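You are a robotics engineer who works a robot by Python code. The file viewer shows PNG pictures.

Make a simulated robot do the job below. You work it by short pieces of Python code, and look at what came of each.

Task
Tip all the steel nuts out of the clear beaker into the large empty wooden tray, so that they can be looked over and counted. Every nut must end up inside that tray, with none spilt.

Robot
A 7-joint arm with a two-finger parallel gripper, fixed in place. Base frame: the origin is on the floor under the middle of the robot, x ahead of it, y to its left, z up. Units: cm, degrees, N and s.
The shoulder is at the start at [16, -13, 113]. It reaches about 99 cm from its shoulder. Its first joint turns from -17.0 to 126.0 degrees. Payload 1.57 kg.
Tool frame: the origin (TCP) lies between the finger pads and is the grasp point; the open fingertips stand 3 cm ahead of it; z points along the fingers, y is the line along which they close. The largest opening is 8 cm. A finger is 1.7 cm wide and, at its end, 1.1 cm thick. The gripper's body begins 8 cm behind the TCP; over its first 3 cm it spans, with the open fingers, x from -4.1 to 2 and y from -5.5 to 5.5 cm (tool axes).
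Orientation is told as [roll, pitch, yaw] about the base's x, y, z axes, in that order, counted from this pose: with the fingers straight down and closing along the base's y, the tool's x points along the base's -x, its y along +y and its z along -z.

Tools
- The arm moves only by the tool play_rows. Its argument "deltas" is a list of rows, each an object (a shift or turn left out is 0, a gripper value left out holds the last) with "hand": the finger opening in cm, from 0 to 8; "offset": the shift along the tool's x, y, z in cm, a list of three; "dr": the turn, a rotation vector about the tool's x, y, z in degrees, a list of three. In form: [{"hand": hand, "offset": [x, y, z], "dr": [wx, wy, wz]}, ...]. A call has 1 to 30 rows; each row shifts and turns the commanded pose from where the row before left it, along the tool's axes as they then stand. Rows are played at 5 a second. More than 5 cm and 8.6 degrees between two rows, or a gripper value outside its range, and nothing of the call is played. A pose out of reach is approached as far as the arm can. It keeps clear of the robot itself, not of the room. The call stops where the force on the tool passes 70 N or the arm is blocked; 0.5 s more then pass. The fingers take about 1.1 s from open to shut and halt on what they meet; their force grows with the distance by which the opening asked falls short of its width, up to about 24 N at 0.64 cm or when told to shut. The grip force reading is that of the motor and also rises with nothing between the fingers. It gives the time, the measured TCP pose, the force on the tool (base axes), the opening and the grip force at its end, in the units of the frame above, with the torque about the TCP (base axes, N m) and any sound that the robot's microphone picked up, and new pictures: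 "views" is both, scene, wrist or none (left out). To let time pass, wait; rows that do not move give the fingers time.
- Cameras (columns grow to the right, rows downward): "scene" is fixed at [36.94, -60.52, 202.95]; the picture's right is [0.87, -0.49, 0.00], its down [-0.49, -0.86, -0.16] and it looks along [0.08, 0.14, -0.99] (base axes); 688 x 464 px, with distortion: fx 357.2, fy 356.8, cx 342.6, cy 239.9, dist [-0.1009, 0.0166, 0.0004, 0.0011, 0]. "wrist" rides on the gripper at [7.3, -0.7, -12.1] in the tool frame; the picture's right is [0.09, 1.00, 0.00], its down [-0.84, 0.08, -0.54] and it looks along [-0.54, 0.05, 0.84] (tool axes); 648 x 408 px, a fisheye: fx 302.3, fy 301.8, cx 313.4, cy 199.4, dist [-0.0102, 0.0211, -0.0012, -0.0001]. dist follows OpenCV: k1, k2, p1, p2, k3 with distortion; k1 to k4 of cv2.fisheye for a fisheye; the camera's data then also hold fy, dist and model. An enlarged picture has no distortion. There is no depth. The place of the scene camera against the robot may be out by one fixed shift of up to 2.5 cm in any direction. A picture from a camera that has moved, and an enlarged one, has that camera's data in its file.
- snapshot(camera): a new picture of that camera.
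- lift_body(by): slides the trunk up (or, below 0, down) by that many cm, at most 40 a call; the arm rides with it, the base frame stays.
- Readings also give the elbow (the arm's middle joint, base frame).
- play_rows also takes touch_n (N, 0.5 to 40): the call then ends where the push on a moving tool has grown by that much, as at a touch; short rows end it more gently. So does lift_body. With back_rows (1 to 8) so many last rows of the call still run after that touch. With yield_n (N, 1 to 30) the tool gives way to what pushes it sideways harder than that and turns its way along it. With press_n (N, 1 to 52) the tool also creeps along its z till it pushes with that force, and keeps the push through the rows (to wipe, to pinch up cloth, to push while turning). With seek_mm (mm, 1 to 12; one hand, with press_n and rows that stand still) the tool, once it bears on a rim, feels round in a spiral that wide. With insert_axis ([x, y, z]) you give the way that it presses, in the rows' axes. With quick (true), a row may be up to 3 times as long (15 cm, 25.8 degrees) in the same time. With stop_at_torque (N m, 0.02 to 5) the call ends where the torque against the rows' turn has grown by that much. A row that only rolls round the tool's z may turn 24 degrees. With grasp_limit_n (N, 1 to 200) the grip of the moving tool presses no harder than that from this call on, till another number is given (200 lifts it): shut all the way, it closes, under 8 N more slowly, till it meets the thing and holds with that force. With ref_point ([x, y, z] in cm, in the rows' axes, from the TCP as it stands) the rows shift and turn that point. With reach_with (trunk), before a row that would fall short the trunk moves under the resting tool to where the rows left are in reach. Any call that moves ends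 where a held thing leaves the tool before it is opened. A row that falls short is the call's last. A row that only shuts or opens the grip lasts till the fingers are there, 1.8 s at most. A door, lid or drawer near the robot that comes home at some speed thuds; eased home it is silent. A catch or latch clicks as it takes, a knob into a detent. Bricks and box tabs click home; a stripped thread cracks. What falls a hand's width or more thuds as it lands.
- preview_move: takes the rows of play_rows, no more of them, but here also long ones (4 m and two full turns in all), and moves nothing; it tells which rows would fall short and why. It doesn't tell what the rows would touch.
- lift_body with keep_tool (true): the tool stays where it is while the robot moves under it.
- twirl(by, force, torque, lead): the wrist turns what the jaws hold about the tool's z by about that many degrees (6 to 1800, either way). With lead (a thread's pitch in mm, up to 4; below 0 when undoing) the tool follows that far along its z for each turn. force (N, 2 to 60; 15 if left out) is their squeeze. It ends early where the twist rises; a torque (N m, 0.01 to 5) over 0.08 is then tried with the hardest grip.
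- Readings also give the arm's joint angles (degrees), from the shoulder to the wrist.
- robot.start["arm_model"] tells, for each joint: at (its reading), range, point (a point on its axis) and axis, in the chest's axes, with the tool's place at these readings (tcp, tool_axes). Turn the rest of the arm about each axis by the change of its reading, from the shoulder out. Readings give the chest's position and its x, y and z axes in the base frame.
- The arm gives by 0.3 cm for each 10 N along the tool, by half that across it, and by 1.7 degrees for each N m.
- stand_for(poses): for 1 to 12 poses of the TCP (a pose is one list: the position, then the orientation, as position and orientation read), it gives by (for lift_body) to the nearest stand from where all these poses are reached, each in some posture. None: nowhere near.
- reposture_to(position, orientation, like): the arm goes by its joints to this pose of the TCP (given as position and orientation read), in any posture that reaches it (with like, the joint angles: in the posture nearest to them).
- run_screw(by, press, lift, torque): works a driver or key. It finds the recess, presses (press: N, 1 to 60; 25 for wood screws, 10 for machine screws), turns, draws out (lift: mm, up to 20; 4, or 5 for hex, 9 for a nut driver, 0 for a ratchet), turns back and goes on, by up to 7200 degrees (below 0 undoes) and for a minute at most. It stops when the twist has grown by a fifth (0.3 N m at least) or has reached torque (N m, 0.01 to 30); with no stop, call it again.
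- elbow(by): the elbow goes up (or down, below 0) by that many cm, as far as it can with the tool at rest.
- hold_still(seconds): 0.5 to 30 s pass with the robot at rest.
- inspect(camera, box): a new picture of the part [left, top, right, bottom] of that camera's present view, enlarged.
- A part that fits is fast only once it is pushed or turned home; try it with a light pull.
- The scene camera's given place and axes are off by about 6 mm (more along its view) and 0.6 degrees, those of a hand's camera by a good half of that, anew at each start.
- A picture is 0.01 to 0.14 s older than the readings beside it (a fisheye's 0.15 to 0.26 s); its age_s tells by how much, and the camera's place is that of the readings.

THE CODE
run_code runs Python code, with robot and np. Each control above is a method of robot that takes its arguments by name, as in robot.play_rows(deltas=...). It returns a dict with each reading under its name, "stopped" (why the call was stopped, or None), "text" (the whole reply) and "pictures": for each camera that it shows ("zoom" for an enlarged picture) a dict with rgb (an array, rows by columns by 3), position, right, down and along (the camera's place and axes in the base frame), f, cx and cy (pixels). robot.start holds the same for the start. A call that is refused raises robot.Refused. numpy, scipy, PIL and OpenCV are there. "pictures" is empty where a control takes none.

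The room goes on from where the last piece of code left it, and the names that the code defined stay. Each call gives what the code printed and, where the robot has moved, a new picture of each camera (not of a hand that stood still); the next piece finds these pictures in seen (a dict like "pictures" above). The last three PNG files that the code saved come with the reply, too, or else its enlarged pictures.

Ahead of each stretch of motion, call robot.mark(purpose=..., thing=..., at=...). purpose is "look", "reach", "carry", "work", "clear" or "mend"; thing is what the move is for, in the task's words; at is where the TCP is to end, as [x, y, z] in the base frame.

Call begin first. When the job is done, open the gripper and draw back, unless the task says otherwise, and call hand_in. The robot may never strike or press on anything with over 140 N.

Request:
begin()

```text
The code runs in /workdir/runs/start0.
t: 0.0
position: [53.36, -2.63, 125.8]
orientation: [0.1, 0.1, 0.0]
ft_force: [-0.1, 0.1, 0.3]
wrist_torque: [0.01, -0.01, 0.01]
finger_gap: 8.01
grasp_force: 0.1
joint angles: [61.3, -4.2, 73.1, 105.4, 4.2, 75.8, 10.8]
elbow: [18.05, -9.65, 153.1]
trunk travel left (down, up): [-70.5, 8.5]
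chest position: [16.06, 0.03, 113.09]
chest axes: [[1.0, 0.0, -0.0004], [0.0, 1.0, -0.0003], [0.0004, 0.0003, 1.0]]
at 0 s; pictures: scene, wrist
```

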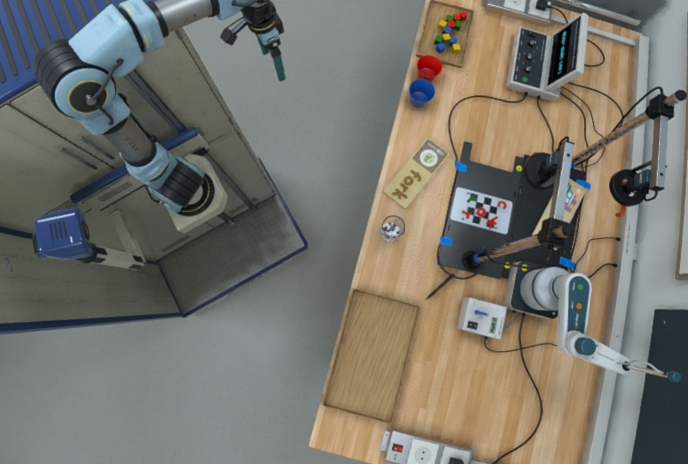

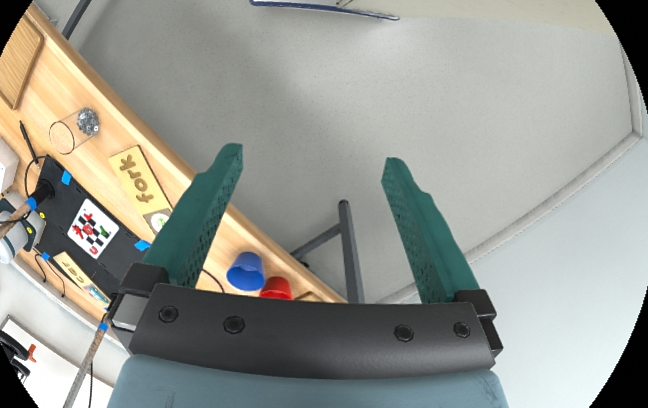

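```python
import json
s=robot.start
for k,v in s.items():
    if k not in('pictures',): print(k, v)
for k,v in s['pictures'].items():
    print(k,{a:b for a,b in v.items() if a!='rgb'})
z1=robot.inspect(camera='scene',box=[350,190,440,265])
z2=robot.inspect(camera='scene',box=[290,260,470,440])
z3=robot.inspect(camera='wrist',box=[30,85,130,175])
for z in (z1,z2,z3):
    print(z['text']); print({a:b for a,b in z['pictures']['zoom'].items() if a!='rgb'}, z['pictures']['zoom']['rgb'].shape)
```

```text
stopped None
text t: 0.0
position: [53.36, -2.63, 125.8]
orientation: [0.1, 0.1, 0.0]
ft_force: [-0.1, 0.1, 0.3]
wrist_torque: [0.01, -0.01, 0.01]
finger_gap: 8.01
grasp_force: 0.1
joint angles: [61.3, -4.2, 73.1, 105.4, 4.2, 75.8, 10.8]
elbow: [18.05, -9.65, 153.1]
trunk travel left (down, up): [-70.5, 8.5]
chest position: [16.06, 0.03, 113.09]
chest axes: [[1.0, 0.0, -0.0004], [0.0, 1.0, -0.0003], [0.0004, 0.0003, 1.0]]
t 0.0
position [53.36, -2.63, 125.8]
orientation [0.1, 0.1, 0.0]
ft_force [-0.1, 0.1, 0.3]
wrist_torque [0.01, -0.01, 0.01]
finger_gap 8.01
grasp_force 0.1
joint angles [61.3, -4.2, 73.1, 105.4, 4.2, 75.8, 10.8]
elbow [18.05, -9.65, 153.1]
trunk travel left (down, up) [-70.5, 8.5]
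chest position [16.06, 0.03, 113.09]
chest axes [[1.0, 0.0, -0.0004], [0.0, 1.0, -0.0003], [0.0004, 0.0003, 1.0]]
arm_model {'at': [61.33, -4.23, 73.14, 105.44, 4.16, 75.85, 10.77], 'range': [[-15.0, 124.0], [-18.0, 155.0], [-147.0, 147.0], [2.0, 147.0], [-164.0, 164.0], [-115.0, 115.0], [-172.0, 172.0]], 'point': [[-0.04, -13.03, -9.96], [-0.04, -13.03, 0.04], [-0.47, -12.25, 12.09], [2.34, -9.64, 40.3], [14.11, -7.12, 41.28], [37.25, -2.72, 35.34], [37.25, -2.72, 28.34]], 'axis': [[0.0004, 0.0003, -1.0], [0.8774, 0.4798, 0.0005], [-0.0357, 0.0644, 0.9973], [-0.2034, 0.9766, -0.0703], [0.9527, 0.1808, -0.2444], [-0.1865, 0.9825, 0.0], [0.0001, 0.0, -1.0]], 'slides': [False, False, False, False, False, False, False], 'tcp': [37.25, -2.72, 12.84], 'tool_axes': [[-1.0, 0.0004, -0.0001], [0.0004, 1.0, 0.0], [0.0001, 0.0, -1.0]]}
scene {'position': array([ 36.94, -60.52, 202.95]), 'right': array([ 0.8697, -0.4936,  0.    ]), 'down': array([-0.487 , -0.858 , -0.1634]), 'along': array([ 0.0807,  0.1421, -0.9866]), 'f': 357.2, 'cx': 342.6, 'cy': 239.9, 'fy': 356.8, 'dist': array([-0.1009,  0.0166,  0.0004,  0.0011,  0.    ]), 'model': 'radial', 'age_s': 0.037}
wrist {'position': array([ 46.05,  -3.32, 137.82]), 'right': array([-0.0912,  0.9958, -0.0012]), 'down': array([0.8379, 0.0773, 0.5403]), 'along': array([ 0.5382,  0.0482, -0.8415]), 'f': 302.3, 'cx': 313.4, 'cy': 199.4, 'fy': 301.8, 'dist': array([-0.0102,  0.0211, -0.0012, -0.0001]), 'model': 'fisheye', 'age_s': 0.172}
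6.06 times; it has an f, cx and cy of its own
{'position': array([ 36.94, -60.52, 202.95]), 'right': array([ 0.8697, -0.4936,  0.    ]), 'down': array([-0.487 , -0.858 , -0.1634]), 'along': array([ 0.0807,  0.1421, -0.9866]), 'f': 2163.3, 'cx': 23.8, 'cy': 305.1, 'age_s': 0.037} (459, 688, 3)
2.42 times; it has an f, cx and cy of its own
{'position': array([ 36.94, -60.52, 202.95]), 'right': array([ 0.8697, -0.4936,  0.    ]), 'down': array([-0.487 , -0.858 , -0.1634]), 'along': array([ 0.0807,  0.1421, -0.9866]), 'f': 865.7, 'cx': 249.0, 'cy': -48.9, 'age_s': 0.037} (459, 688, 3)
2.85 times; it has an f, cx and cy of its own
{'position': array([ 46.05,  -3.32, 137.82]), 'right': array([-0.0912,  0.9958, -0.0012]), 'down': array([0.8379, 0.0773, 0.5403]), 'along': array([ 0.5382,  0.0482, -0.8415]), 'f': 861.8, 'cx': 1248.1, 'cy': 616.2, 'age_s': 0.172} (648, 648, 3)
at 0 s; pictures: 002_zoom.png, 003_zoom.png, 004_zoom.png
```

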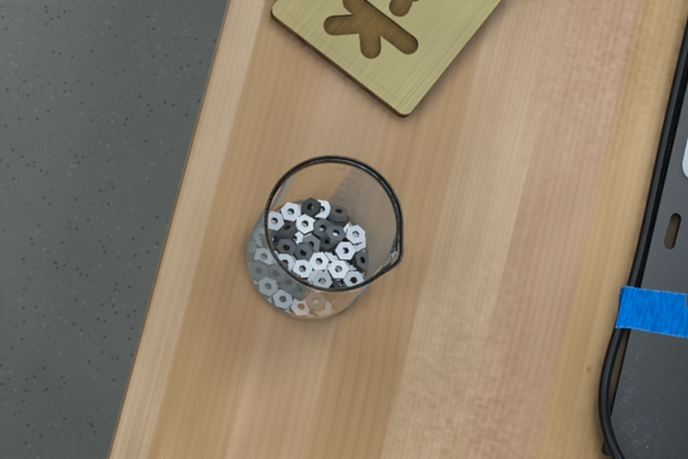

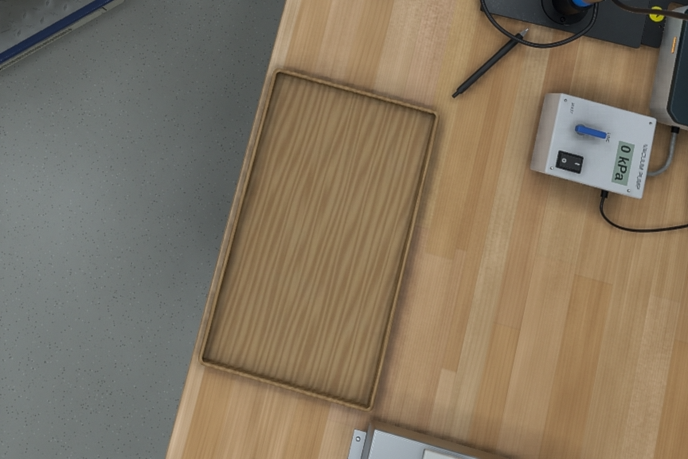

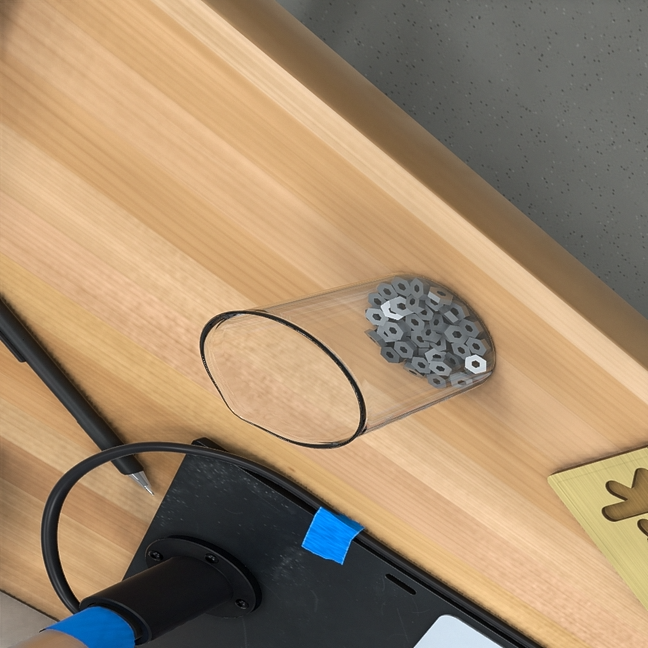

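```python
import cv2
from PIL import Image, ImageDraw
from scipy.spatial.transform import Rotation as Rot
from scipy.optimize import least_squares
def camR(c): return np.array([c['right'],c['down'],c['along']]).T
def ray(c,u,v):
    f=c['f'];fy=c.get('fy',f);K=np.array([[f,0,c['cx']],[0,fy,c['cy']],[0,0,1.]])
    p=np.array([[[u,v]]],float)
    if c.get('model')=='fisheye': n=cv2.fisheye.undistortPoints(p,K,np.array(c['dist'],float))[0,0]
    elif 'dist' in c: n=cv2.undistortPoints(p,K,np.array(c['dist'],float))[0,0]
    else: n=np.array([(u-c['cx'])/f,(v-c['cy'])/fy])
    d=camR(c)@np.array([n[0],n[1],1]); return np.array(c['position'],float),d/np.linalg.norm(d)
def proj(c,P):
    P=np.atleast_2d(np.array(P,float)); X=(P-c['position'])@camR(c)
    f=c['f'];fy=c.get('fy',f);K=np.array([[f,0,c['cx']],[0,fy,c['cy']],[0,0,1.]])
    if c.get('model')=='fisheye':
        r=np.hypot(X[:,0],X[:,1]); th=np.arctan2(r,X[:,2]); k=c['dist']
        td=th*(1+k[0]*th**2+k[1]*th**4+k[2]*th**6+k[3]*th**8)
        return np.c_[f*td*X[:,0]/r+c['cx'],fy*td*X[:,1]/r+c['cy']]
    d=np.array(c['dist'],float) if 'dist' in c else np.zeros(5)
    return cv2.projectPoints(X,np.zeros(3),np.zeros(3),K,d)[0][:,0]
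def onz(c,u,v,z):
    o,d=ray(c,u,v); return o+d*(z-o[2])/d[2]
def tri(*obs):
    A=np.zeros((3,3));b=np.zeros(3);R=[]
    for c,u,v in obs:
        o,d=ray(c,u,v);M=np.eye(3)-np.outer(d,d);A+=M;b+=M@o;R.append((o,M))
    P=np.linalg.solve(A,b); return P,[round(float(np.linalg.norm(M@(P-o))),2) for o,M in R]
S0=s['pictures']['scene'];W0=s['pictures']['wrist']
Z1,Z2,Z3=[z['pictures']['zoom'] for z in (z1,z2,z3)]
np.set_printoptions(precision=2,suppress=True)
print('card corner',tri((Z1,404,115),(Z3,548,477)))
print('pen tip',tri((Z2,527,31),(Z3,153,493)))
print('spout',tri((Z1,401,259),(Z3,236,417)))
print('rim c',tri((Z1,333,223),(Z3,285,378)))
print('base c',tri((Z1,308,258),(Z3,432,330)))
print('tape',tri((Z1,621,287),(Z3,321,507)),tri((Z1,615,327),(Z3,321,507)))
zs=[robot.inspect(camera='wrist',box=b)['pictures']['zoom'] for b in ([0,10,110,120],[190,220,330,320])]
zs.append(robot.inspect(camera='scene',box=[380,40,500,160])['pictures']['zoom'])
```

```text
card corner (array([ 70.6 , -44.81,  88.01]), [0.98, 0.98])
pen tip (array([ 74.56, -71.41,  86.84]), [1.08, 1.08])
spout (array([ 64.36, -52.26,  96.25]), [1.07, 1.07])
rim c (array([ 62.27, -49.01,  96.1 ]), [0.95, 0.95])
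base c (array([ 62.21, -49.06,  87.07]), [1.03, 1.03])
tape (array([ 74.6 , -59.01,  88.83]), [0.03, 0.03]) (array([ 74.48, -60.5 ,  87.42]), [0.88, 0.88])
at 0 s; pictures: 005_zoom.png, 006_zoom.png, 007_zoom.png
```

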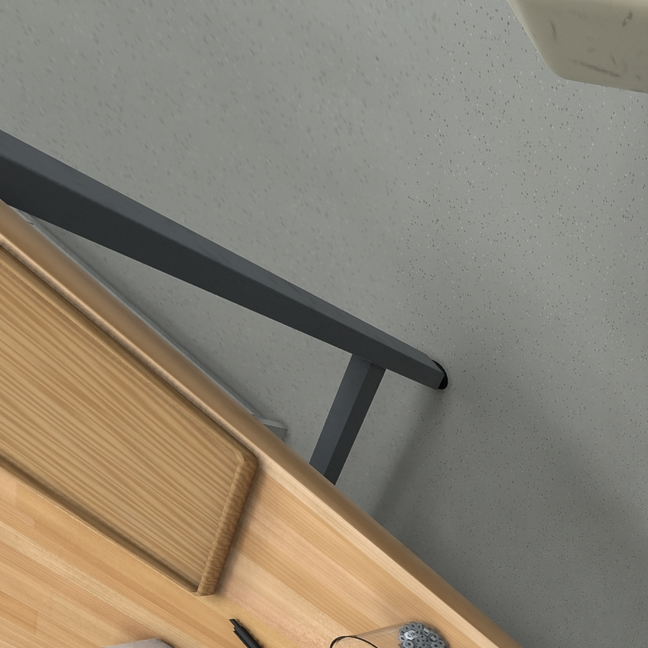

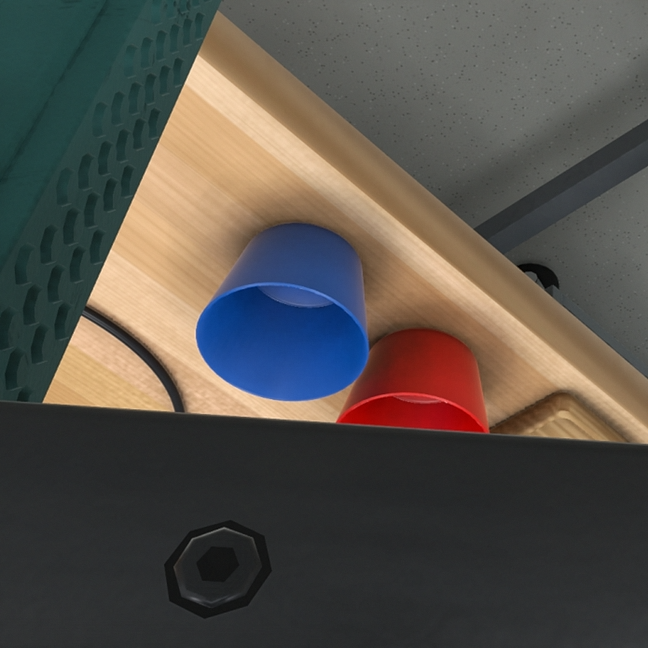

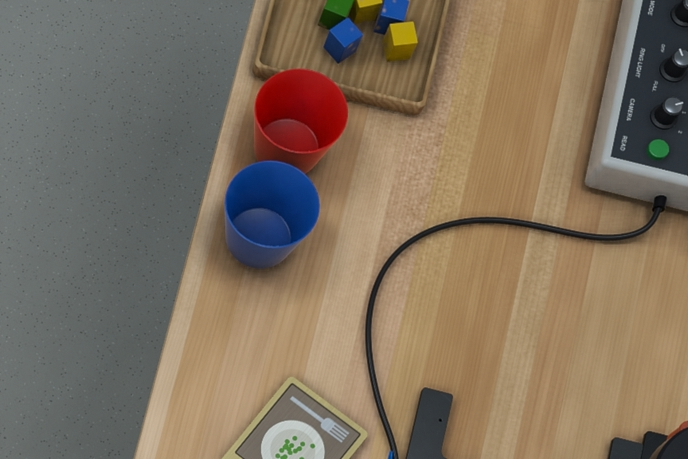

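```python
R0=np.diag([-1.,1,-1])
def Rof(o): return Rot.from_euler('xyz',o,degrees=True).as_matrix()@R0
def Oof(R): return Rot.from_matrix(R@R0.T).as_euler('xyz',degrees=True)
ZG=robot.inspect(camera='scene',box=[215,0,320,90])['pictures']['zoom']
p=np.array(s['position']);R=Rof(s['orientation'])
def draw(c,pts,name,col='red',lines=None):
    im=Image.fromarray(c['rgb']);d=ImageDraw.Draw(im)
    for u,v in proj(c,pts): d.ellipse([u-1.5,v-1.5,u+1.5,v+1.5],fill=col)
    im.save(name)
pts=[p+R@np.array(q) for q in ([0,4,3],[0,-4,3],[0,5.1,3],[0,-5.1,3],[0,0,0],[7.3,-.7,-12.1])]
print(proj(ZG,pts))
draw(ZG,pts,'g.png')
Z4=robot.inspect(camera='scene',box=[420,120,688,400])['pictures']['zoom']
Image.fromarray(Z4['rgb']).save('h.png')
Z5=robot.inspect(camera='scene',box=[0,0,340,340])['pictures']['zoom']
Image.fromarray(Z5['rgb']).save('i.png')
```

```text
[[408.42 283.36]
 [476.23 396.78]
 [399.23 267.99]
 [485.69 412.6 ]
 [433.35 302.9 ]
 [256.79 205.41]]
at 0 s; pictures: g.png, h.png, i.png
```

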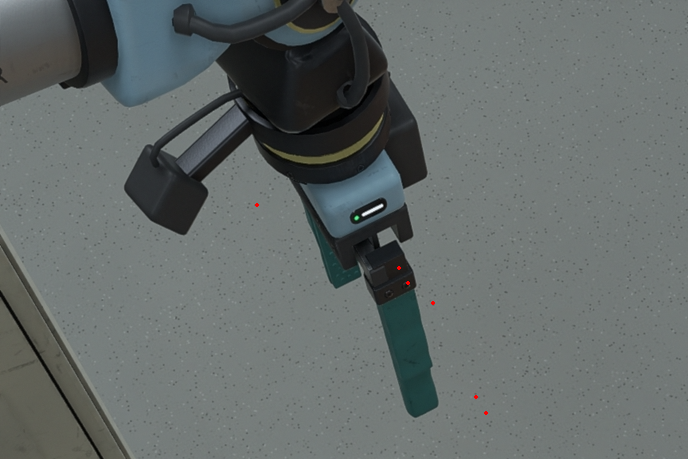

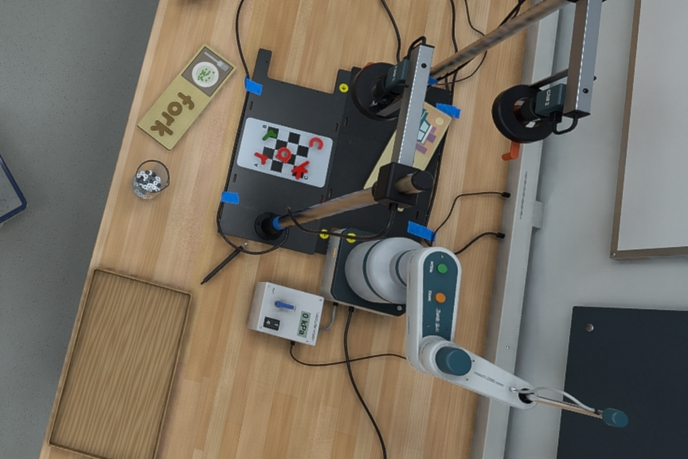

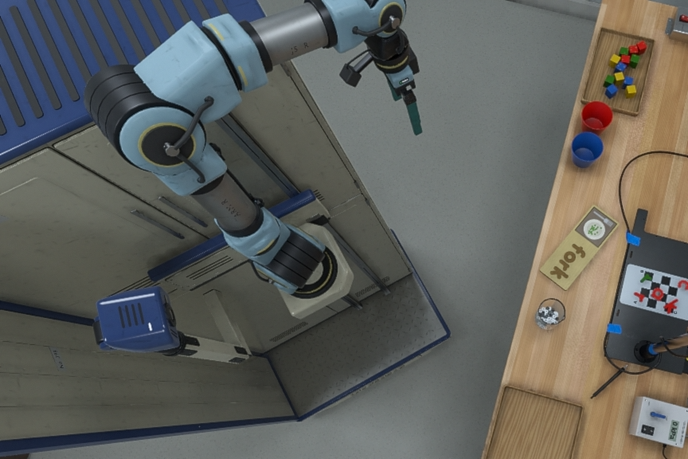

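```python
print(ZG['f'])
def adj(c,t,w):
    c=dict(c);Rr=Rot.from_rotvec(w,degrees=True).as_matrix()
    c['position']=np.array(c['position'])+t
    for k in('right','down','along'): c[k]=Rr@np.array(c[k])
    return c
pairs=[((Z1,404,115),(Z3,548,477)),((Z2,527,31),(Z3,153,493)),((Z1,401,259),(Z3,236,417)),
((Z2,277,70),(zs[0],254,458)),((Z2,437,113),(zs[0],205,594)),((zs[2],272,203),(zs[1],283,340)),((Z2,455,95),(zs[0],233,621))]
known=[(p+R@np.array([0,-5.1,3]),(ZG,424,411)),(p+R@np.array([0.85,4,3]),(ZG,335,288))]
def res(x):
    r=[]
    for i,(a,b) in enumerate(pairs):
        P=x[12+3*i:15+3*i]
        for (c,u,v),t,w in((a,x[:3],x[3:6]),(b,x[6:9],x[9:12])):
            o,d=ray(adj(c,t,w),u,v); e=(P-o)/np.linalg.norm(P-o)-d; r+=list(e/0.0015)
    for P,(c,u,v) in known:
        o,d=ray(adj(c,x[:3],x[3:6]),u,v); e=(P-o)/np.linalg.norm(P-o)-d; r+=list(e/0.002)
    r+=list(x[:3]/1.4)+list(x[3:6]/.5)+list(x[6:9]/.3)+list(x[9:12]/.3)
    return np.array(r)
x0=np.r_[np.zeros(12),np.concatenate([tri(a,b)[0] for a,b in pairs])]
f=least_squares(res,x0);x=f.x;print(x[:12],f.cost);print(x[12:].reshape(-1,3))
print(np.sqrt(np.diag(np.linalg.inv(f.jac.T@f.jac))))
SA=lambda c:adj(c,x[:3],x[3:6]); WA=lambda c:adj(c,x[6:9],x[9:12])
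print('rim',tri((SA(Z1),333,223),(WA(Z3),285,378)),'base',tri((SA(Z1),308,258),(WA(Z3),432,330)))
zt=x[12:].reshape(-1,3)[3:5,2].mean()
for u,v in((277,70),(438,113),(371,409),(201,362)): print(onz(SA(Z2),u,v,zt))
zr=x[12:].reshape(-1,3)[2,2]
for u,v in((264,223),(403,223),(333,155),(333,292)): print(onz(SA(Z1),u,v,zr))
```

```text
1595.1
[ 2.16 -0.93  0.06 -0.37 -0.2  -0.44  0.05 -0.03 -0.02  0.07 -0.08  0.07] 4.400704436106338
[[ 73.   -46.67  85.69]
 [ 76.79 -73.73  85.11]
 [ 66.37 -54.14  94.67]
 [ 44.34 -61.27  85.35]
 [ 59.89 -76.86  85.72]
 [ 99.16 -14.19  91.19]
 [ 63.33 -76.11  85.32]]
[0.67 0.9  1.13 0.39 0.37 0.32 0.26 0.28 0.28 0.28 0.27 0.27 0.54 0.62
 1.01 0.67 1.05 1.12 0.46 0.7  0.85 0.4  0.84 1.02 0.5  1.09 1.09 0.92
 0.38 0.99 0.52 1.08 1.1 ]
rim (array([ 64.21, -50.82,  94.45]), [0.1, 0.1]) base (array([ 64.21, -50.89,  85.01]), [0.06, 0.06])
[ 44.4  -61.27  85.54]
[ 60.15 -76.95  85.54]
[  33.22 -103.98   85.54]
[ 17.35 -88.3   85.54]
[ 61.2  -49.07  94.67]
[ 67.36 -52.62  94.67]
[ 66.11 -47.79  94.67]
[ 62.4  -53.88  94.67]
at 0 s; pictures: none, as the robot has not moved
```

```python
am=s['arm_model'];q0=np.array(am['at']);rng=np.array(am['range']);AP=np.array(am['point']);AX=np.array(am['axis'])
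chest=np.array(s['chest position'])
def fk(q,ch=None,full=False):
    ch=chest if ch is None else ch
    Rr=np.eye(3);t=np.zeros(3);P=[];A=[]
    for i in range(7):
        P.append(Rr@AP[i]+t+ch);A.append(Rr@AX[i])
        Ri=Rot.from_rotvec(AX[i]/np.linalg.norm(AX[i])*np.radians(q[i]-q0[i])).as_matrix()
        t=t+Rr@(AP[i]-Ri@AP[i]);Rr=Rr@Ri
    pp=Rr@np.array(am['tcp'])+t+ch;RR=Rr@np.array(am['tool_axes']).T
    return (pp,RR,np.array(P),np.array(A)) if full else (pp,RR)
def ik(pt,Rt,q,ch=None,it=30):
    q=np.array(q,float)
    for k in range(it):
        pp,RR,P,A=fk(q,ch,True)
        e=np.r_[(pt-pp)/30,Rot.from_matrix(Rt@RR.T).as_rotvec()]
        if np.linalg.norm(e)<1e-4:break
        J=np.vstack([np.cross(A,pp-P).T/30,A.T])
        dq=J.T@np.linalg.solve(J@J.T+1e-4*np.eye(6),e)
        q=np.clip(q+np.degrees(dq)*min(1,0.3/np.abs(dq).max()),rng[:,0],rng[:,1])
    return q,np.linalg.norm(e)
def Rgrasp(psi,pit):
    return Rot.from_euler('z',psi,degrees=True).as_matrix()@Rot.from_euler('y',-(90-pit),degrees=True).as_matrix()@R0
def rz(a): return Rot.from_euler('z',a,degrees=True).as_matrix()
def rv(ax,a): return Rot.from_rotvec(np.array(ax,float)/np.linalg.norm(ax)*a,degrees=True).as_matrix()
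def interp(p0,Ra,p1,Rb,n):
    w=Rot.from_matrix(Rb@Ra.T).as_rotvec()
    return [(p0+(p1-p0)*k/n,Rot.from_rotvec(w*k/n).as_matrix()@Ra) for k in range(1,n+1)]
import itertools
hand=[np.array(v) for v in itertools.product((-4.1,2),(-5.5,5.5),(-8,-11))]+[np.array(v) for v in itertools.product((-.85,.85),(-4.7,4.7),(3,))]+[np.array(v) for v in itertools.product((5,10.5),(-3.2,2),(-10.5,-16))]+[np.array([4.8*np.cos(a),4.8*np.sin(a),z]) for a in np.arange(0,6.28,.5) for z in(-13,-18,-26)]
hand=np.array(hand)
B=np.array([64.2,-50.9,84.7]);H=9.6;r=3.5;hg=4.5
def trial(psi,pit,phi,pdir=-135,verbose=False):
    Rg=Rgrasp(psi,pit);pg=B+[0,0,hg];ap=np.array([np.cos(np.radians(psi)),np.sin(np.radians(psi)),0])
    pre=pg-ap*10+[0,0,3]
    path=interp(p,R,pre,Rg,12)+interp(pre,Rg,pg,Rg,3)
    la=np.radians(psi-phi);lip_t=Rg.T@np.array([r*np.cos(la),r*np.sin(la),H-hg])
    d=np.array([np.cos(np.radians(pdir)),np.sin(np.radians(pdir)),0]);axis=np.cross([0,0,1],d)
    Ru=rz(pdir-(psi-phi))@Rg;L=np.array([38.8,-82.6,0])-d*4
    def pose(th,h): 
        Rr=rv(axis,th)@Ru;return L+[0,0,B[2]+h]-Rr@lip_t,Rr
    a=pose(30,14);path+=interp(pg,Rg,pg+[0,0,6],Rg,2)+interp(pg+[0,0,6],Rg,*a,8)
    n0=len(path)
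    for th in range(40,136,10): path.append(pose(th,np.interp(th,[30,60,90,105,135],[14,9,4,3,3])))
    q=q0;Q=[];E=[]
    for a in path: q,e=ik(*a,q);Q.append(q);E.append(e)
    Q=np.array(Q);m=np.minimum(Q-rng[:,0],rng[:,1]-Q)[5:].min(0)
    cl=min((a+hand@b.T)[:,2].min() for a,b in path[n0:])-B[2]
    print(psi,pit,phi,'err %.3f'%max(E),'margin',m.round(),'travel',np.abs(np.diff(Q,axis=0)).sum().round(),'clear %.1f'%cl,'grasp clear %.1f'%((pg+hand@Rg.T)[:,2].min()-B[2]))
    if verbose: print(Q.round()[[11,14,24,27,30,34]])
    return path
for psi,pit,phi in [(-45,30,90),(-45,30,12),(-30,30,27),(-15,30,42),(0,30,57),(-15,20,42),(0,20,57),(-30,25,60),(-40,20,70)]: trial(psi,pit,phi,verbose=True)
```

```text
-45 30 90 err 3.511 margin [0. 0. 9. 0. 0. 0. 0.] travel 1615.0 clear -3.9 grasp clear 0.7
[[ 124.  -18.  105.  147.  -29.  -76.   61.]
 [ 124.  -18.  104.  147.  -60. -115.   50.]
 [ 124.  -18.  127.  147. -154.  109.  172.]
 [ 124.  -18.  134.  147. -144.  109.  172.]
 [ 124.  -18.  138.  147. -136.  111.  172.]
 [ 124.  -18.  138.  147. -130.  114.  172.]]
-45 30 12 err 3.694 margin [ 0.  0. 38.  0. 10.  0.  0.] travel 1397.0 clear 3.6 grasp clear 0.7
[[ 124.  -18.  105.  147.  -29.  -76.   61.]
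 [ 124.  -18.  104.  147.  -60. -115.   50.]
 [ 124.  -18.   97.  140. -113.  -44.  150.]
 [ 124.  -18.  104.  144. -117.  -57. -172.]
 [ 124.  -18.  106.  143. -144.  -70. -172.]
 [ 124.  -18.  108.  143. -154.  -77. -172.]]
-30 30 27 err 0.069 margin [18. 15. 15.  0.  0. 21. 33.] travel 1276.0 clear 2.7 grasp clear 0.7
[[ 106.   89.   71.  140. -164.   62.   90.]
 [  98.   98.   75.  122. -164.   56.   79.]
 [ 102.   93.   95.   93. -128.   90.  104.]
 [ 106.  101.  107.   85. -109.   83.   97.]
 [ 106.  110.  117.   70.  -89.   81.   85.]
 [  97.  112.  132.   35.  -62.   94.   71.]]
-15 30 42 err 0.002 margin [10. 16. 59.  2.  0. 51.  0.] travel 1270.0 clear 2.1 grasp clear 0.7
[[  47.   45.  -11.  134.  137.   64. -172.]
 [  42.   52.   -8.  118.  142.   55. -168.]
 [  52.   45.  -15.  100.  164.    4. -119.]
 [  95.   54.   37.   93.  158.  -12. -125.]
 [ 111.   77.   61.   80.  164.  -33. -134.]
 [ 113.  103.   88.   55.  164.  -64. -127.]]
0 30 57 err 0.006 margin [ 4. 18. 56.  6.  0. 66.  0.] travel 1117.0 clear 1.9 grasp clear 0.7
[[  74.   48.   12.  123.  109.   48. -172.]
 [  64.   55.   14.  112.  117.   43. -172.]
 [  72.   44.    6.  104.  164.   16. -140.]
 [ 107.   62.   50.   97.  144.   -3. -130.]
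 [ 119.   90.   74.   85.  148.  -25. -138.]
 [ 119.  109.   91.   67.  164.  -49. -136.]]
-15 20 42 err 0.070 margin [ 7. 16. 62.  0.  0. 32.  0.] travel 1449.0 clear 2.0 grasp clear -1.8
[[  42.   52.  -18.  134.  139.   83. -172.]
 [  38.   58.  -14.  119.  146.   72. -167.]
 [  33.   52.  -38.  104.  164.   15. -103.]
 [  81.   47.   18.   99.  137.    2.  -93.]
 [ 113.   75.   64.   87.  137.  -24. -108.]
 [ 116.   99.   85.   65.  157.  -53. -119.]]
0 20 57 err 0.014 margin [ 23.  18. 119.   2.   0.  43.   0.] travel 1265.0 clear 1.9 grasp clear -1.8
[[  61.   52.   -6.  122.  113.   72. -172.]
 [  54.   58.   -1.  112.  122.   65. -170.]
 [  48.   48.  -22.  108.  164.   32. -123.]
 [  78.   48.    8.  103.  130.   26.  -91.]
 [  98.   60.   28.   93.   86.   29.  -44.]
 [ 101.   72.   27.   77.   74.   58.   -3.]]
-30 25 60 err 3.723 margin [0. 0. 5. 0. 0. 0. 0.] travel 1797.0 clear 1.9 grasp clear -0.6
[[ 124.  -18.  105.  147.  -61. -115.   28.]
 [ 124.  -18.  114.  147.  -52. -115.   18.]
 [ 124.  -18.  125.  147. -153.   85.  172.]
 [ 124.  -18.  131.  147. -147.   91.  172.]
 [ 124.  -18.  137.  147. -141.   97.  172.]
 [ 124.  -18.  142.  147. -136.  106.  172.]]
-40 20 70 err 3.781 margin [0. 0. 8. 0. 0. 0. 0.] travel 1744.0 clear 2.0 grasp clear -1.8
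[[ 124.  -18.  105.  147.  -31. -115.   53.]
 [ 124.  -18.  110.  147.  -46. -115.   42.]
 [ 124.  -18.  125.  147. -149.   88.  172.]
 [ 124.  -18.  131.  147. -144.   96.  172.]
 [ 124.  -18.  136.  147. -138.  100.  172.]
 [ 124.  -18.  139.  147. -133.  105.  172.]]
at 0 s; pictures: none, as the robot has not moved
```

```python
for psi,pit in((-45,18),(-55,18),(-60,18)):
    Rg=Rgrasp(psi,pit);pg=B+[0,0,hg]
    for back,up in((12,2),(10,1),(0,0)):
        pre=pg-Rg[:,2]*back+[0,0,up]
        for qs in([38,50,0,125,0,-60,0],[55,50,25,125,0,-60,0]):
            q,e=ik(pre,Rg,qs);print(psi,pit,back,pre,q.round(),round(e,4),'elbow',fk(q,full=True)[2][3])
Rg=Rgrasp(-52,18);pre=pg-Rg[:,2]*11+[0,0,1]
q1,e=ik(pre,Rg,[45,50,12,125,0,-60,0]);print(q1,e,pre,Oof(Rg))
for k in np.linspace(0,1,11):
    pp,RR,P,A=fk(q0+(q1-q0)*k,full=True);print(pp,RR[:,2],'edge dist',((pp+hand@RR.T-[44.4,-61.3,0])@[.707,-.707,0]).max().round(1))
for u,v in((229,0),(109,459)): e_=onz(SA(Z1),u,v,84.7);print(e_,(e_-[44.4,-61.3,0])@[.707,-.707,0])
print((B-[44.4,-61.3,0])@[.707,-.707,0])
```

```text
-45 18 12 [ 56.13 -42.83  94.91] [ 33.  47.   3. 144.  14. -84.   1.] 0.0 elbow [ 43.1  -30.44 137.63]
-45 18 12 [ 56.13 -42.83  94.91] [ 48.  49.  18. 144.  13. -86. -11.] 0.0 elbow [ 38.9  -36.77 136.57]
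-45 18 10 [ 57.48 -44.18  93.29] [ 34.  50.   2. 140.  13. -82.   1.] 0.0 elbow [ 43.87 -31.32 136.07]
-45 18 10 [ 57.48 -44.18  93.29] [ 48.  52.  17. 140.  11. -85. -12.] 0.0 elbow [ 39.55 -37.58 135.04]
-45 18 0 [ 64.2 -50.9  89.2] [ 35.  57.   1. 123.  10. -72.  -1.] 0.0 elbow [ 45.39 -33.62 131.84]
-45 18 0 [ 64.2 -50.9  89.2] [ 48.  58.  15. 123.   9. -74. -13.] 0.0 elbow [ 41.03 -39.32 131.  ]
-55 18 12 [ 57.65 -41.55  94.91] [ 26.  47.   6. 140.  33. -81.   0.] 0.0 elbow [ 45.05 -26.87 137.68]
-55 18 12 [ 57.65 -41.55  94.91] [ 41.  50.  22. 140.  31. -87. -11.] 0.0 elbow [ 41.89 -33.82 136.26]
-55 18 10 [ 58.74 -43.11  93.29] [ 27.  50.   5. 137.  31. -80.   0.] 0.0 elbow [ 45.78 -27.99 136.09]
-55 18 10 [ 58.74 -43.11  93.29] [ 42.  53.  21. 137.  29. -86. -11.] 0.0 elbow [ 42.37 -34.84 134.72]
-55 18 0 [ 64.2 -50.9  89.2] [ 31.  57.   2. 121.  26. -71.  -2.] 0.0 elbow [ 46.91 -31.42 131.68]
-55 18 0 [ 64.2 -50.9  89.2] [ 44.  59.  16. 121.  23. -76. -14.] 0.0001 elbow [ 43.   -37.52 130.72]
-60 18 12 [ 58.49 -41.02  94.91] [ 23.  47.   7. 138.  42. -79.  -1.] 0.0 elbow [ 45.81 -25.24 137.64]
-60 18 12 [ 58.49 -41.02  94.91] [ 38.  50.  23. 138.  40. -87. -11.] 0.0 elbow [ 43.1  -32.46 136.07]
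-60 18 10 [ 59.44 -42.66  93.29] [ 24.  50.   6. 134.  40. -78.  -1.] 0.0 elbow [ 46.55 -26.45 136.04]
-60 18 10 [ 59.44 -42.66  93.29] [ 39.  53.  22. 134.  37. -86. -11.] 0.0 elbow [ 43.54 -33.55 134.53]
-60 18 0 [ 64.2 -50.9  89.2] [ 29.  57.   2. 119.  33. -70.  -3.] 0.0 elbow [ 47.61 -30.34 131.54]
-60 18 0 [ 64.2 -50.9  89.2] [ 42.  59.  17. 119.  30. -76. -15.] 0.0 elbow [ 43.89 -36.64 130.51]
[ 35.64  50.24  12.03 139.78  25.81 -84.38  -4.5 ] 6.480488023370289e-05 [ 57.76 -42.66  93.6 ] [ -0. -72. -52.]
[ 53.31  -2.69 125.93] [ 0.  0. -1.] edge dist -28.4
[ 58.78  -4.83 123.3 ] [ 0.17  0.14 -0.98] edge dist -23.2
[ 63.83  -7.62 120.55] [ 0.34  0.22 -0.91] edge dist -18.3
[ 68.11 -11.25 117.41] [ 0.49  0.24 -0.84] edge dist -13.8
[ 71.25 -15.67 113.71] [ 0.62  0.18 -0.76] edge dist -9.6
[ 72.88 -20.68 109.47] [ 0.71  0.07 -0.7 ] edge dist -5.0
[ 72.79 -25.96 104.93] [ 0.76 -0.09 -0.64] edge dist -1.4
[ 70.91 -31.15 100.56] [ 0.76 -0.27 -0.59] edge dist 0.8
[ 67.46 -35.88  96.89] [ 0.72 -0.45 -0.53] edge dist 1.4
[ 62.86 -39.81  94.46] [ 0.65 -0.62 -0.44] edge dist 1.2
[ 57.76 -42.66  93.6 ] [ 0.59 -0.75 -0.31] edge dist -0.1
[ 68.17 -35.89  84.7 ] -1.1643631613195269
[ 49.08 -54.98  84.7 ] -1.1606681151539442
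6.645800000000003
at 0 s; pictures: none, as the robot has not moved
```

```python
Rg=Rgrasp(-50,18);pre=pg-Rg[:,2]*11+[0,0,1]
q1,e=ik(pre,Rg,[42,50,10,130,15,-75,0]);print(q1)
robot.mark(purpose='reach',thing='clear beaker',at=pg.round(1).tolist())
r1=robot.reposture_to(position=pre.tolist(),orientation=Oof(Rg).tolist(),like=q1.tolist())
print(r1['text'])
```

```text
[ 36.25  50.09  10.68 140.54  22.2  -84.4   -4.  ]
t: 4.2
position: [57.51, -42.89, 93.47]
orientation: [-0.1, -71.9, -49.9]
ft_force: [-0.2, -0.6, -0.4]
wrist_torque: [0.04, 0.01, 0.01]
finger_gap: 8.01
grasp_force: 0.0
joint angles: [35.4, 49.6, 9.8, 140.7, 22.2, -83.9, -3.3]
elbow: [43.73, -31.58, 135.97]
trunk travel left (down, up): [-70.5, 8.5]
chest position: [16.07, -0.02, 113.09]
chest axes: [[1.0, 0.0, -0.0005], [0.0, 1.0, 0.0002], [0.0005, -0.0002, 1.0]]
at 4 s; pictures: scene, wrist
```

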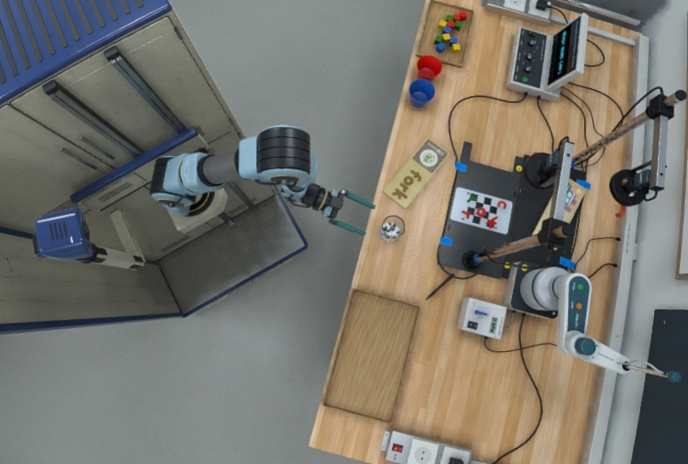

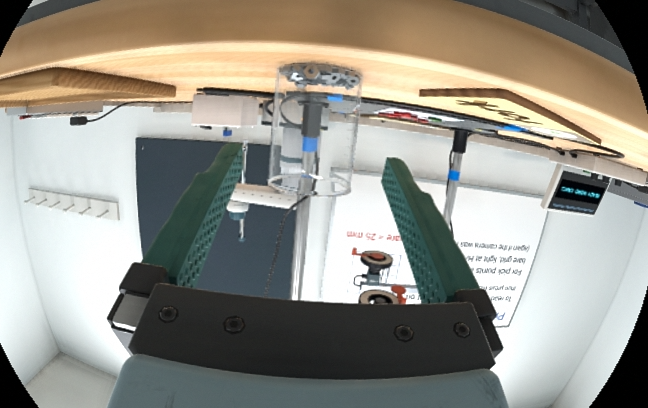

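```python
S1=seen['scene'];W1=seen['wrist']
Y1=robot.inspect(camera='wrist',box=[235,50,395,210])['pictures']['zoom']
Y2=robot.inspect(camera='scene',box=[320,180,420,255])['pictures']['zoom']
Y3=robot.inspect(camera='wrist',box=[20,40,200,130])['pictures']['zoom']
print({a:b for a,b in Y1.items() if a!='rgb'})
```

```text
{'position': array([ 48.18, -32.67,  90.4 ]), 'right': array([ 0.74,  0.66, -0.09]), 'down': array([-0.1 ,  0.25,  0.96]), 'along': array([ 0.66, -0.71,  0.25]), 'f': 1092.2, 'cx': 317.0, 'cy': 607.6, 'age_s': 0.182}
at 4 s; pictures: 013_zoom.png, 014_zoom.png, 015_zoom.png
```

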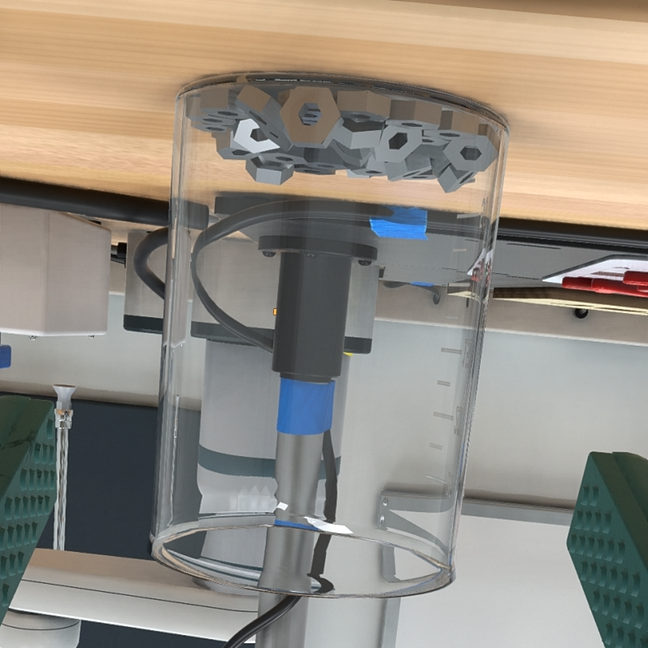

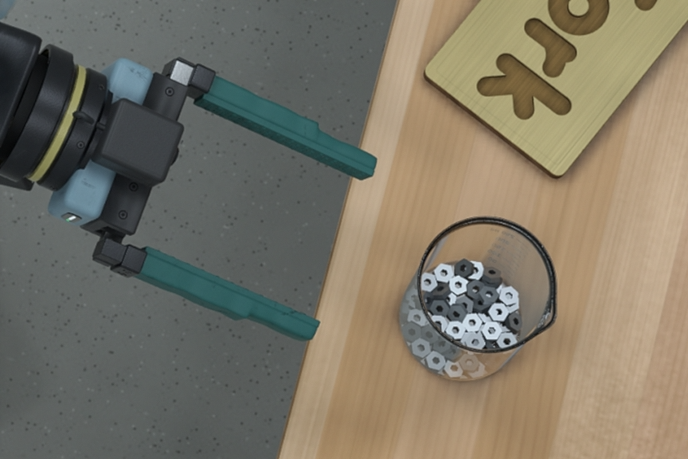

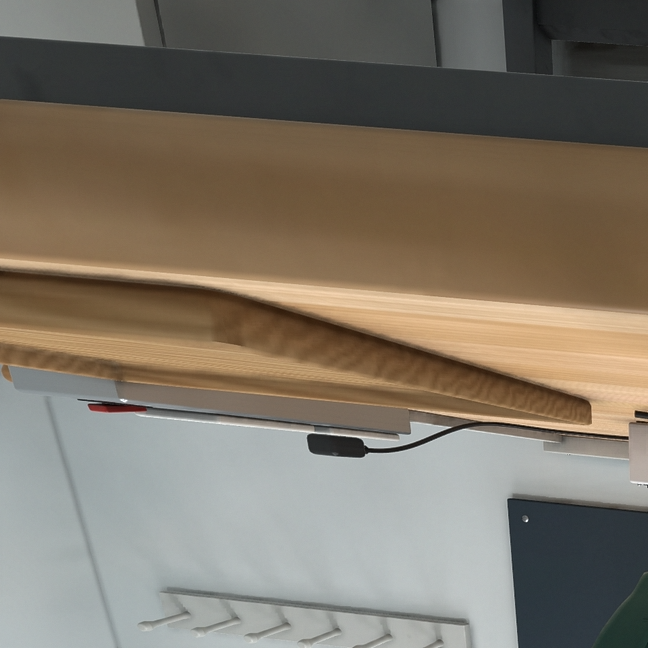

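```python
p1=np.array(r1['position']);R1=Rof(r1['orientation'])
def WAx(c,x,Rt): return adj(c,Rt@x[6:9],Rt@x[9:12])
def SAx(c,x): return adj(c,x[:3],x[3:6])
ang=np.linspace(0,2*np.pi,721)
def circ(cx,cy,z,r): return np.c_[cx+r*np.cos(ang),cy+r*np.sin(ang),np.full_like(ang,z)]
def dcurve(uv,pt):
    a=uv[:-1];b=uv[1:];t=np.clip(((pt-a)*(b-a)).sum(1)/((b-a)**2).sum(1),0,1);c=a+t[:,None]*(b-a);d=np.linalg.norm(c-pt,axis=1);i=d.argmin()
    e=b[i]-a[i];g=pt-a[i];return d[i]*np.sign(e[0]*g[1]-e[1]*g[0])
def res2(x):
    C={'Z1':SAx(Z1,x),'Z2':SAx(Z2,x),'ZG':SAx(ZG,x),'Y2':SAx(Y2,x),'z2':SAx(zs[2],x),'Z3':WAx(Z3,x,R),'z0':WAx(zs[0],x,R),'z1':WAx(zs[1],x,R),'Y1':WAx(Y1,x,R1),'Y3':WAx(Y3,x,R1),'W1':WAx(W1,x,R1)}
    r=[]
    def ob(P,n,u,v,sg=.002):
        o,d=ray(C[n],u,v);r.extend(((P-o)/np.linalg.norm(P-o)-d)/sg)
    for i,g in enumerate(feat):
        for o in g: ob(x[18+3*i:21+3*i],*o)
    ob(p+R@[0,-5.1,3],'ZG',424,411);ob(p+R@[.85,4,3],'ZG',335,288)
    ob(p1+R1@[-.7,4.55,3],'Y2',375,165);ob(p1+R1@[-.7,-4.55,3],'Y2',315,329)
    bx,by,zb,zr,rb,rr=x[12:18]
    rim=circ(bx,by,zr,rr);base=circ(bx,by,zb,rb)
    for n,pts in(('Z1',[(264,223),(333,155),(333,292),(403,220)]),('Z3',[(200,342),(243,311),(367,412),(325,448)]),('Y1',[(151,548),(455,575),(320,598)])):
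        uv=proj(C[n],rim)
        for pt in pts:r.append(dcurve(uv,np.array(pt,float))/2)
    for n,pts in(('Y1',[(176,96),(511,128),(345,75),(260,71)]),('Z3',[(496,355),(405,275)])):
        uv=proj(C[n],base)
        for pt in pts:r.append(dcurve(uv,np.array(pt,float))/3)
    for u,v in((171,180),(156,480),(500,200),(464,490)):
        o,d=ray(C['Y1'],u,v);d2=d[:2]/np.linalg.norm(d[:2]);g=np.array([bx,by])-o[:2];r.append((abs(d2[0]*g[1]-d2[1]*g[0])-rb)/.04)
    r+=list(x[:3]/1.4)+list(x[3:6]/.5)+list(x[6:9]/.25)+list(x[9:12]/.3)
    return np.array(r)
feat=[[('Z1',404,115),('Z3',548,477),('W1',420,92,.006)],[('Z2',527,31),('Z3',153,493)],[('Z1',401,259),('Z3',236,417)],
[('Z2',277,70),('z0',254,458,.005),('Y3',225,343,.01)],[('Z2',437,113),('z0',205,594,.003),('Y3',590,424,.003)],[('z2',272,203),('z1',283,340,.004)],[('Z2',455,95),('z0',233,621)]]
x0=np.r_[x[:12],64.2,-50.9,85,94.5,3.4,3.5,x[12:]]
f2=least_squares(res2,x0);X=f2.x;print(f2.cost,X[:12]);print('beaker',X[12:18]);print(X[18:].reshape(-1,3))
print(np.sqrt(np.diag(np.linalg.inv(f2.jac.T@f2.jac)))[:18])
print('in tool',R1.T@(np.array([X[12],X[13],X[14]+4.5])-p1))
YF=robot.inspect(camera='wrist',box=[190,110,440,230])['pictures']['zoom']
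c=WAx(YF,X,R1);draw(c,[p1+R1@np.array([a,b,3]) for a in(-.7,.7) for b in(-4,4)],'a.png')
draw(WAx(Y1,X,R1),np.r_[circ(*X[[12,13,15,17]])[::20],circ(*X[[12,13,14,16]])[::20]],'b.png')
draw(SAx(Y2,X),np.r_[circ(*X[[12,13,15,17]])[::20],circ(*X[[12,13,14,16]])[::20],[p1+R1@np.array([-.85,b,z]) for z in range(-7,15,2) for b in(-4,4)]],'c.png')
```

```text
201.25225181939754 [ 1.99 -1.01 -0.51 -0.19 -0.44 -0.36  0.28 -0.02 -0.01  0.37 -0.7  -0.02]
beaker [ 64.23 -50.71  85.6   95.6    3.42   3.48]
[[ 72.99 -46.7   86.59]
 [ 76.51 -73.19  86.71]
 [ 66.25 -53.97  95.73]
 [ 44.56 -60.86  87.39]
 [ 59.81 -76.02  87.89]
 [ 98.65 -14.43  92.48]
 [ 63.26 -75.57  86.76]]
[0.64 0.72 0.4  0.37 0.33 0.24 0.17 0.14 0.16 0.16 0.21 0.17 0.11 0.15
 0.15 0.15 0.03 0.03]
in tool [-0.    0.12 10.85]
at 4 s; pictures: a.png, b.png, c.png
```

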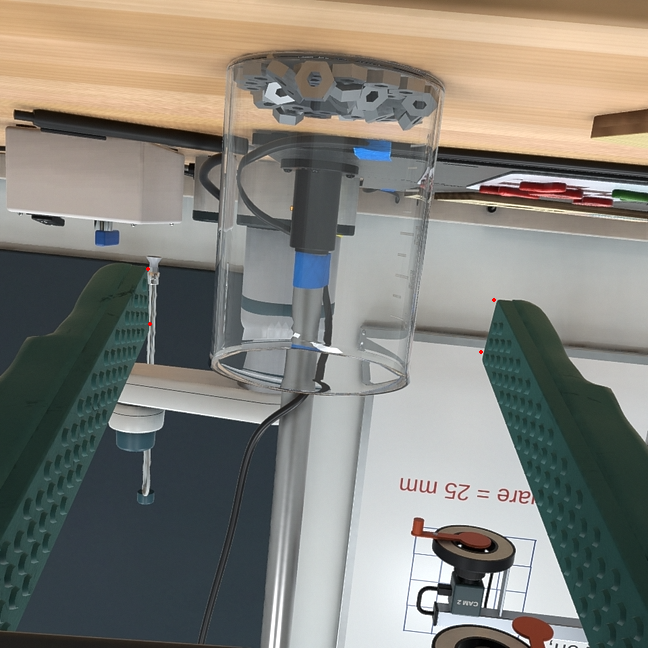

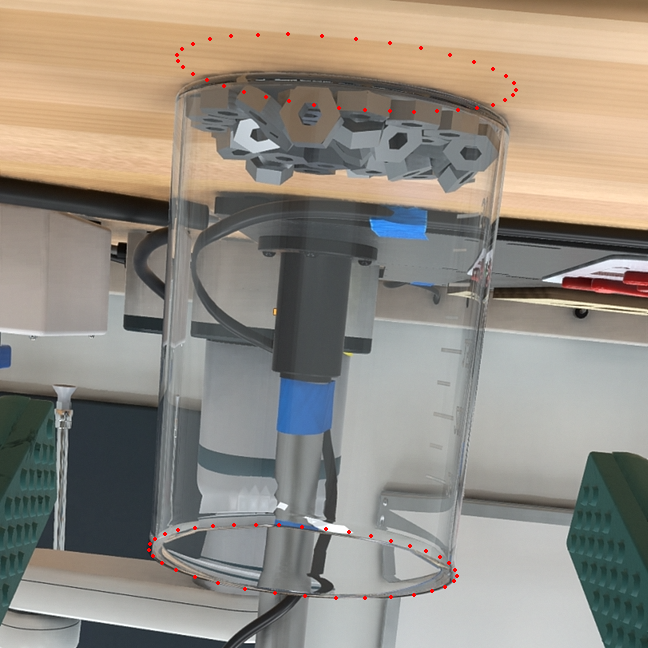

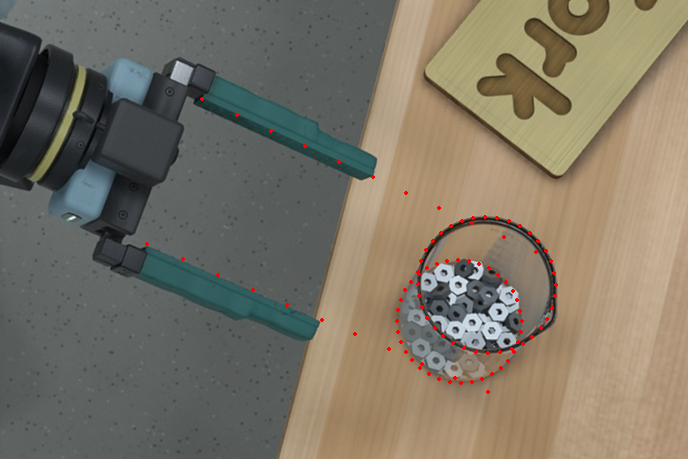

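```python
def res3(x):
    r=list(res2(x));c=WAx(YF,x,R1)
    for P,uv in(([0,-4,3],(149,295)),([0,4,3],(490,330))):
        r+=list((proj(c,p1+R1@np.array(P))[0]-uv)/[1.5,4])
    return np.array(r)
x0=X.copy();x0[14]=86.4
f2=least_squares(res3,x0);X=f2.x;print(f2.cost,X[:12]);print('beaker',X[12:18]);print(X[18:].reshape(-1,3))
print('in tool',R1.T@(np.array([X[12],X[13],X[14]+4.2])-p1))
draw(WAx(Y1,X,R1),np.r_[circ(*X[[12,13,15,17]])[::20],circ(*X[[12,13,14,16]])[::20]],'b.png')
zt=X[18:].reshape(-1,3)[3:5,2].mean()
TC=np.array([onz(SAx(Z2,X),u,v,zt) for u,v in((277,69),(439,113),(371,409),(200,362))]);print(TC,TC.mean(0))
draw(WAx(Y3,X,R1),np.r_[TC,TC*[1,1,0]+[0,0,X[14]]],'c.png')
```

```text
15.937423738592814 [ 2.21 -0.8  -0.5  -0.29 -0.29 -0.37  0.08 -0.04 -0.01  0.5  -0.15 -0.17]
beaker [ 64.13 -50.69  86.21  95.59   3.38   3.48]
[[ 72.81 -46.7   86.52]
 [ 76.4  -73.19  86.62]
 [ 66.15 -53.96  95.72]
 [ 44.47 -60.88  87.51]
 [ 59.74 -76.08  87.78]
 [ 98.65 -14.38  91.95]
 [ 63.14 -75.55  86.85]]
in tool [-0.27  0.06 10.68]
[[  44.57  -60.89   87.64]
 [  60.03  -76.37   87.64]
 [  33.63 -102.73   87.64]
 [  18.01  -87.37   87.64]] [ 39.06 -81.84  87.64]
at 4 s; pictures: b.png, c.png
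```

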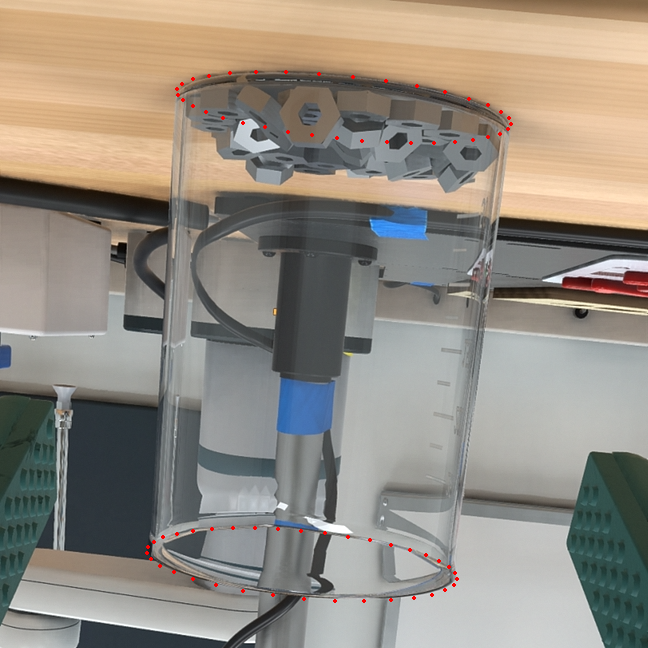

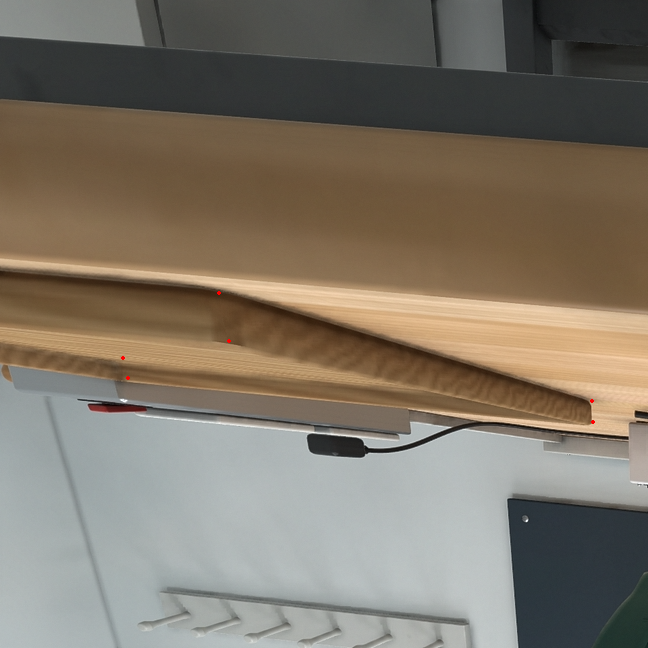

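```python
B=np.array([X[12],X[13],86.18]);H=9.4;rb=3.38;rr=3.46
pg=B+[0,0,4.0]
def rows_of(cur,path,hands=None):
    pc,Rc=cur;rows=[]
    for i,(pn,Rn) in enumerate(path):
        row={'offset':(Rc.T@(pn-pc)).tolist(),'dr':Rot.from_matrix(Rc.T@Rn).as_rotvec(degrees=True).tolist()}
        if hands is not None and hands[i] is not None: row['hand']=hands[i]
        rows.append(row);pc,Rc=pn,Rn
    return rows
def cur(r): return np.array(r['position']),Rof(r['orientation'])
def ease(n): 
    t=np.arange(1,n+1)/n;return t*t*(3-2*t)
path=[(p1+(pg-p1)*t,Rg) for t in ease(8)]
robot.mark(purpose='reach',thing='clear beaker',at=pg.round(1).tolist())
r2=robot.play_rows(deltas=rows_of((p1,Rg),path));print(r2['text'])
if r2['stopped'] is None and np.linalg.norm(r2['ft_force'])<2.5:
    r3=robot.play_rows(deltas=[{'hand':0}],grasp_limit_n=18);print(r3['text'])
    robot.inspect(camera='scene',box=[340,185,440,260])
```

```text
t: 7.0
position: [64.03, -50.66, 90.24]
orientation: [0.0, -71.7, -50.0]
ft_force: [0.3, -0.4, -0.6]
wrist_torque: [-0.01, 0.0, 0.01]
finger_gap: 8.01
grasp_force: 0.0
joint angles: [37.9, 55.3, 6.8, 123.0, 17.8, -71.8, -6.2]
elbow: [44.35, -34.24, 132.56]
joints allow a turn about the tool's z of: [250.0, -230.0]
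trunk travel left (down, up): [-70.5, 8.5]
chest position: [16.09, -0.01, 112.96]
chest axes: [[1.0, 0.0, -0.0005], [0.0, 1.0, 0.0002], [0.0005, -0.0002, 1.0]]
t: 7.9
position: [64.04, -50.64, 90.27]
orientation: [-0.3, -71.8, -49.6]
ft_force: [0.1, -0.4, 0.8]
mean force: [0.17, 0.06, 0.1]
wrist_torque: [-0.02, 0.02, 0.02]
finger_gap: 6.85
grasp_force: 16.4
joint angles: [37.9, 55.2, 6.8, 123.1, 17.9, -71.6, -6.3]
elbow: [44.39, -34.41, 132.94]
joints allow a turn about the tool's z of: [250.0, -230.0]
trunk travel left (down, up): [-70.5, 8.5]
chest position: [16.09, -0.01, 112.96]
chest axes: [[1.0, 0.0, -0.0006], [0.0, 1.0, 0.0003], [0.0006, -0.0003, 1.0]]
at 8 s; pictures: scene, wrist, 019_zoom.png
```

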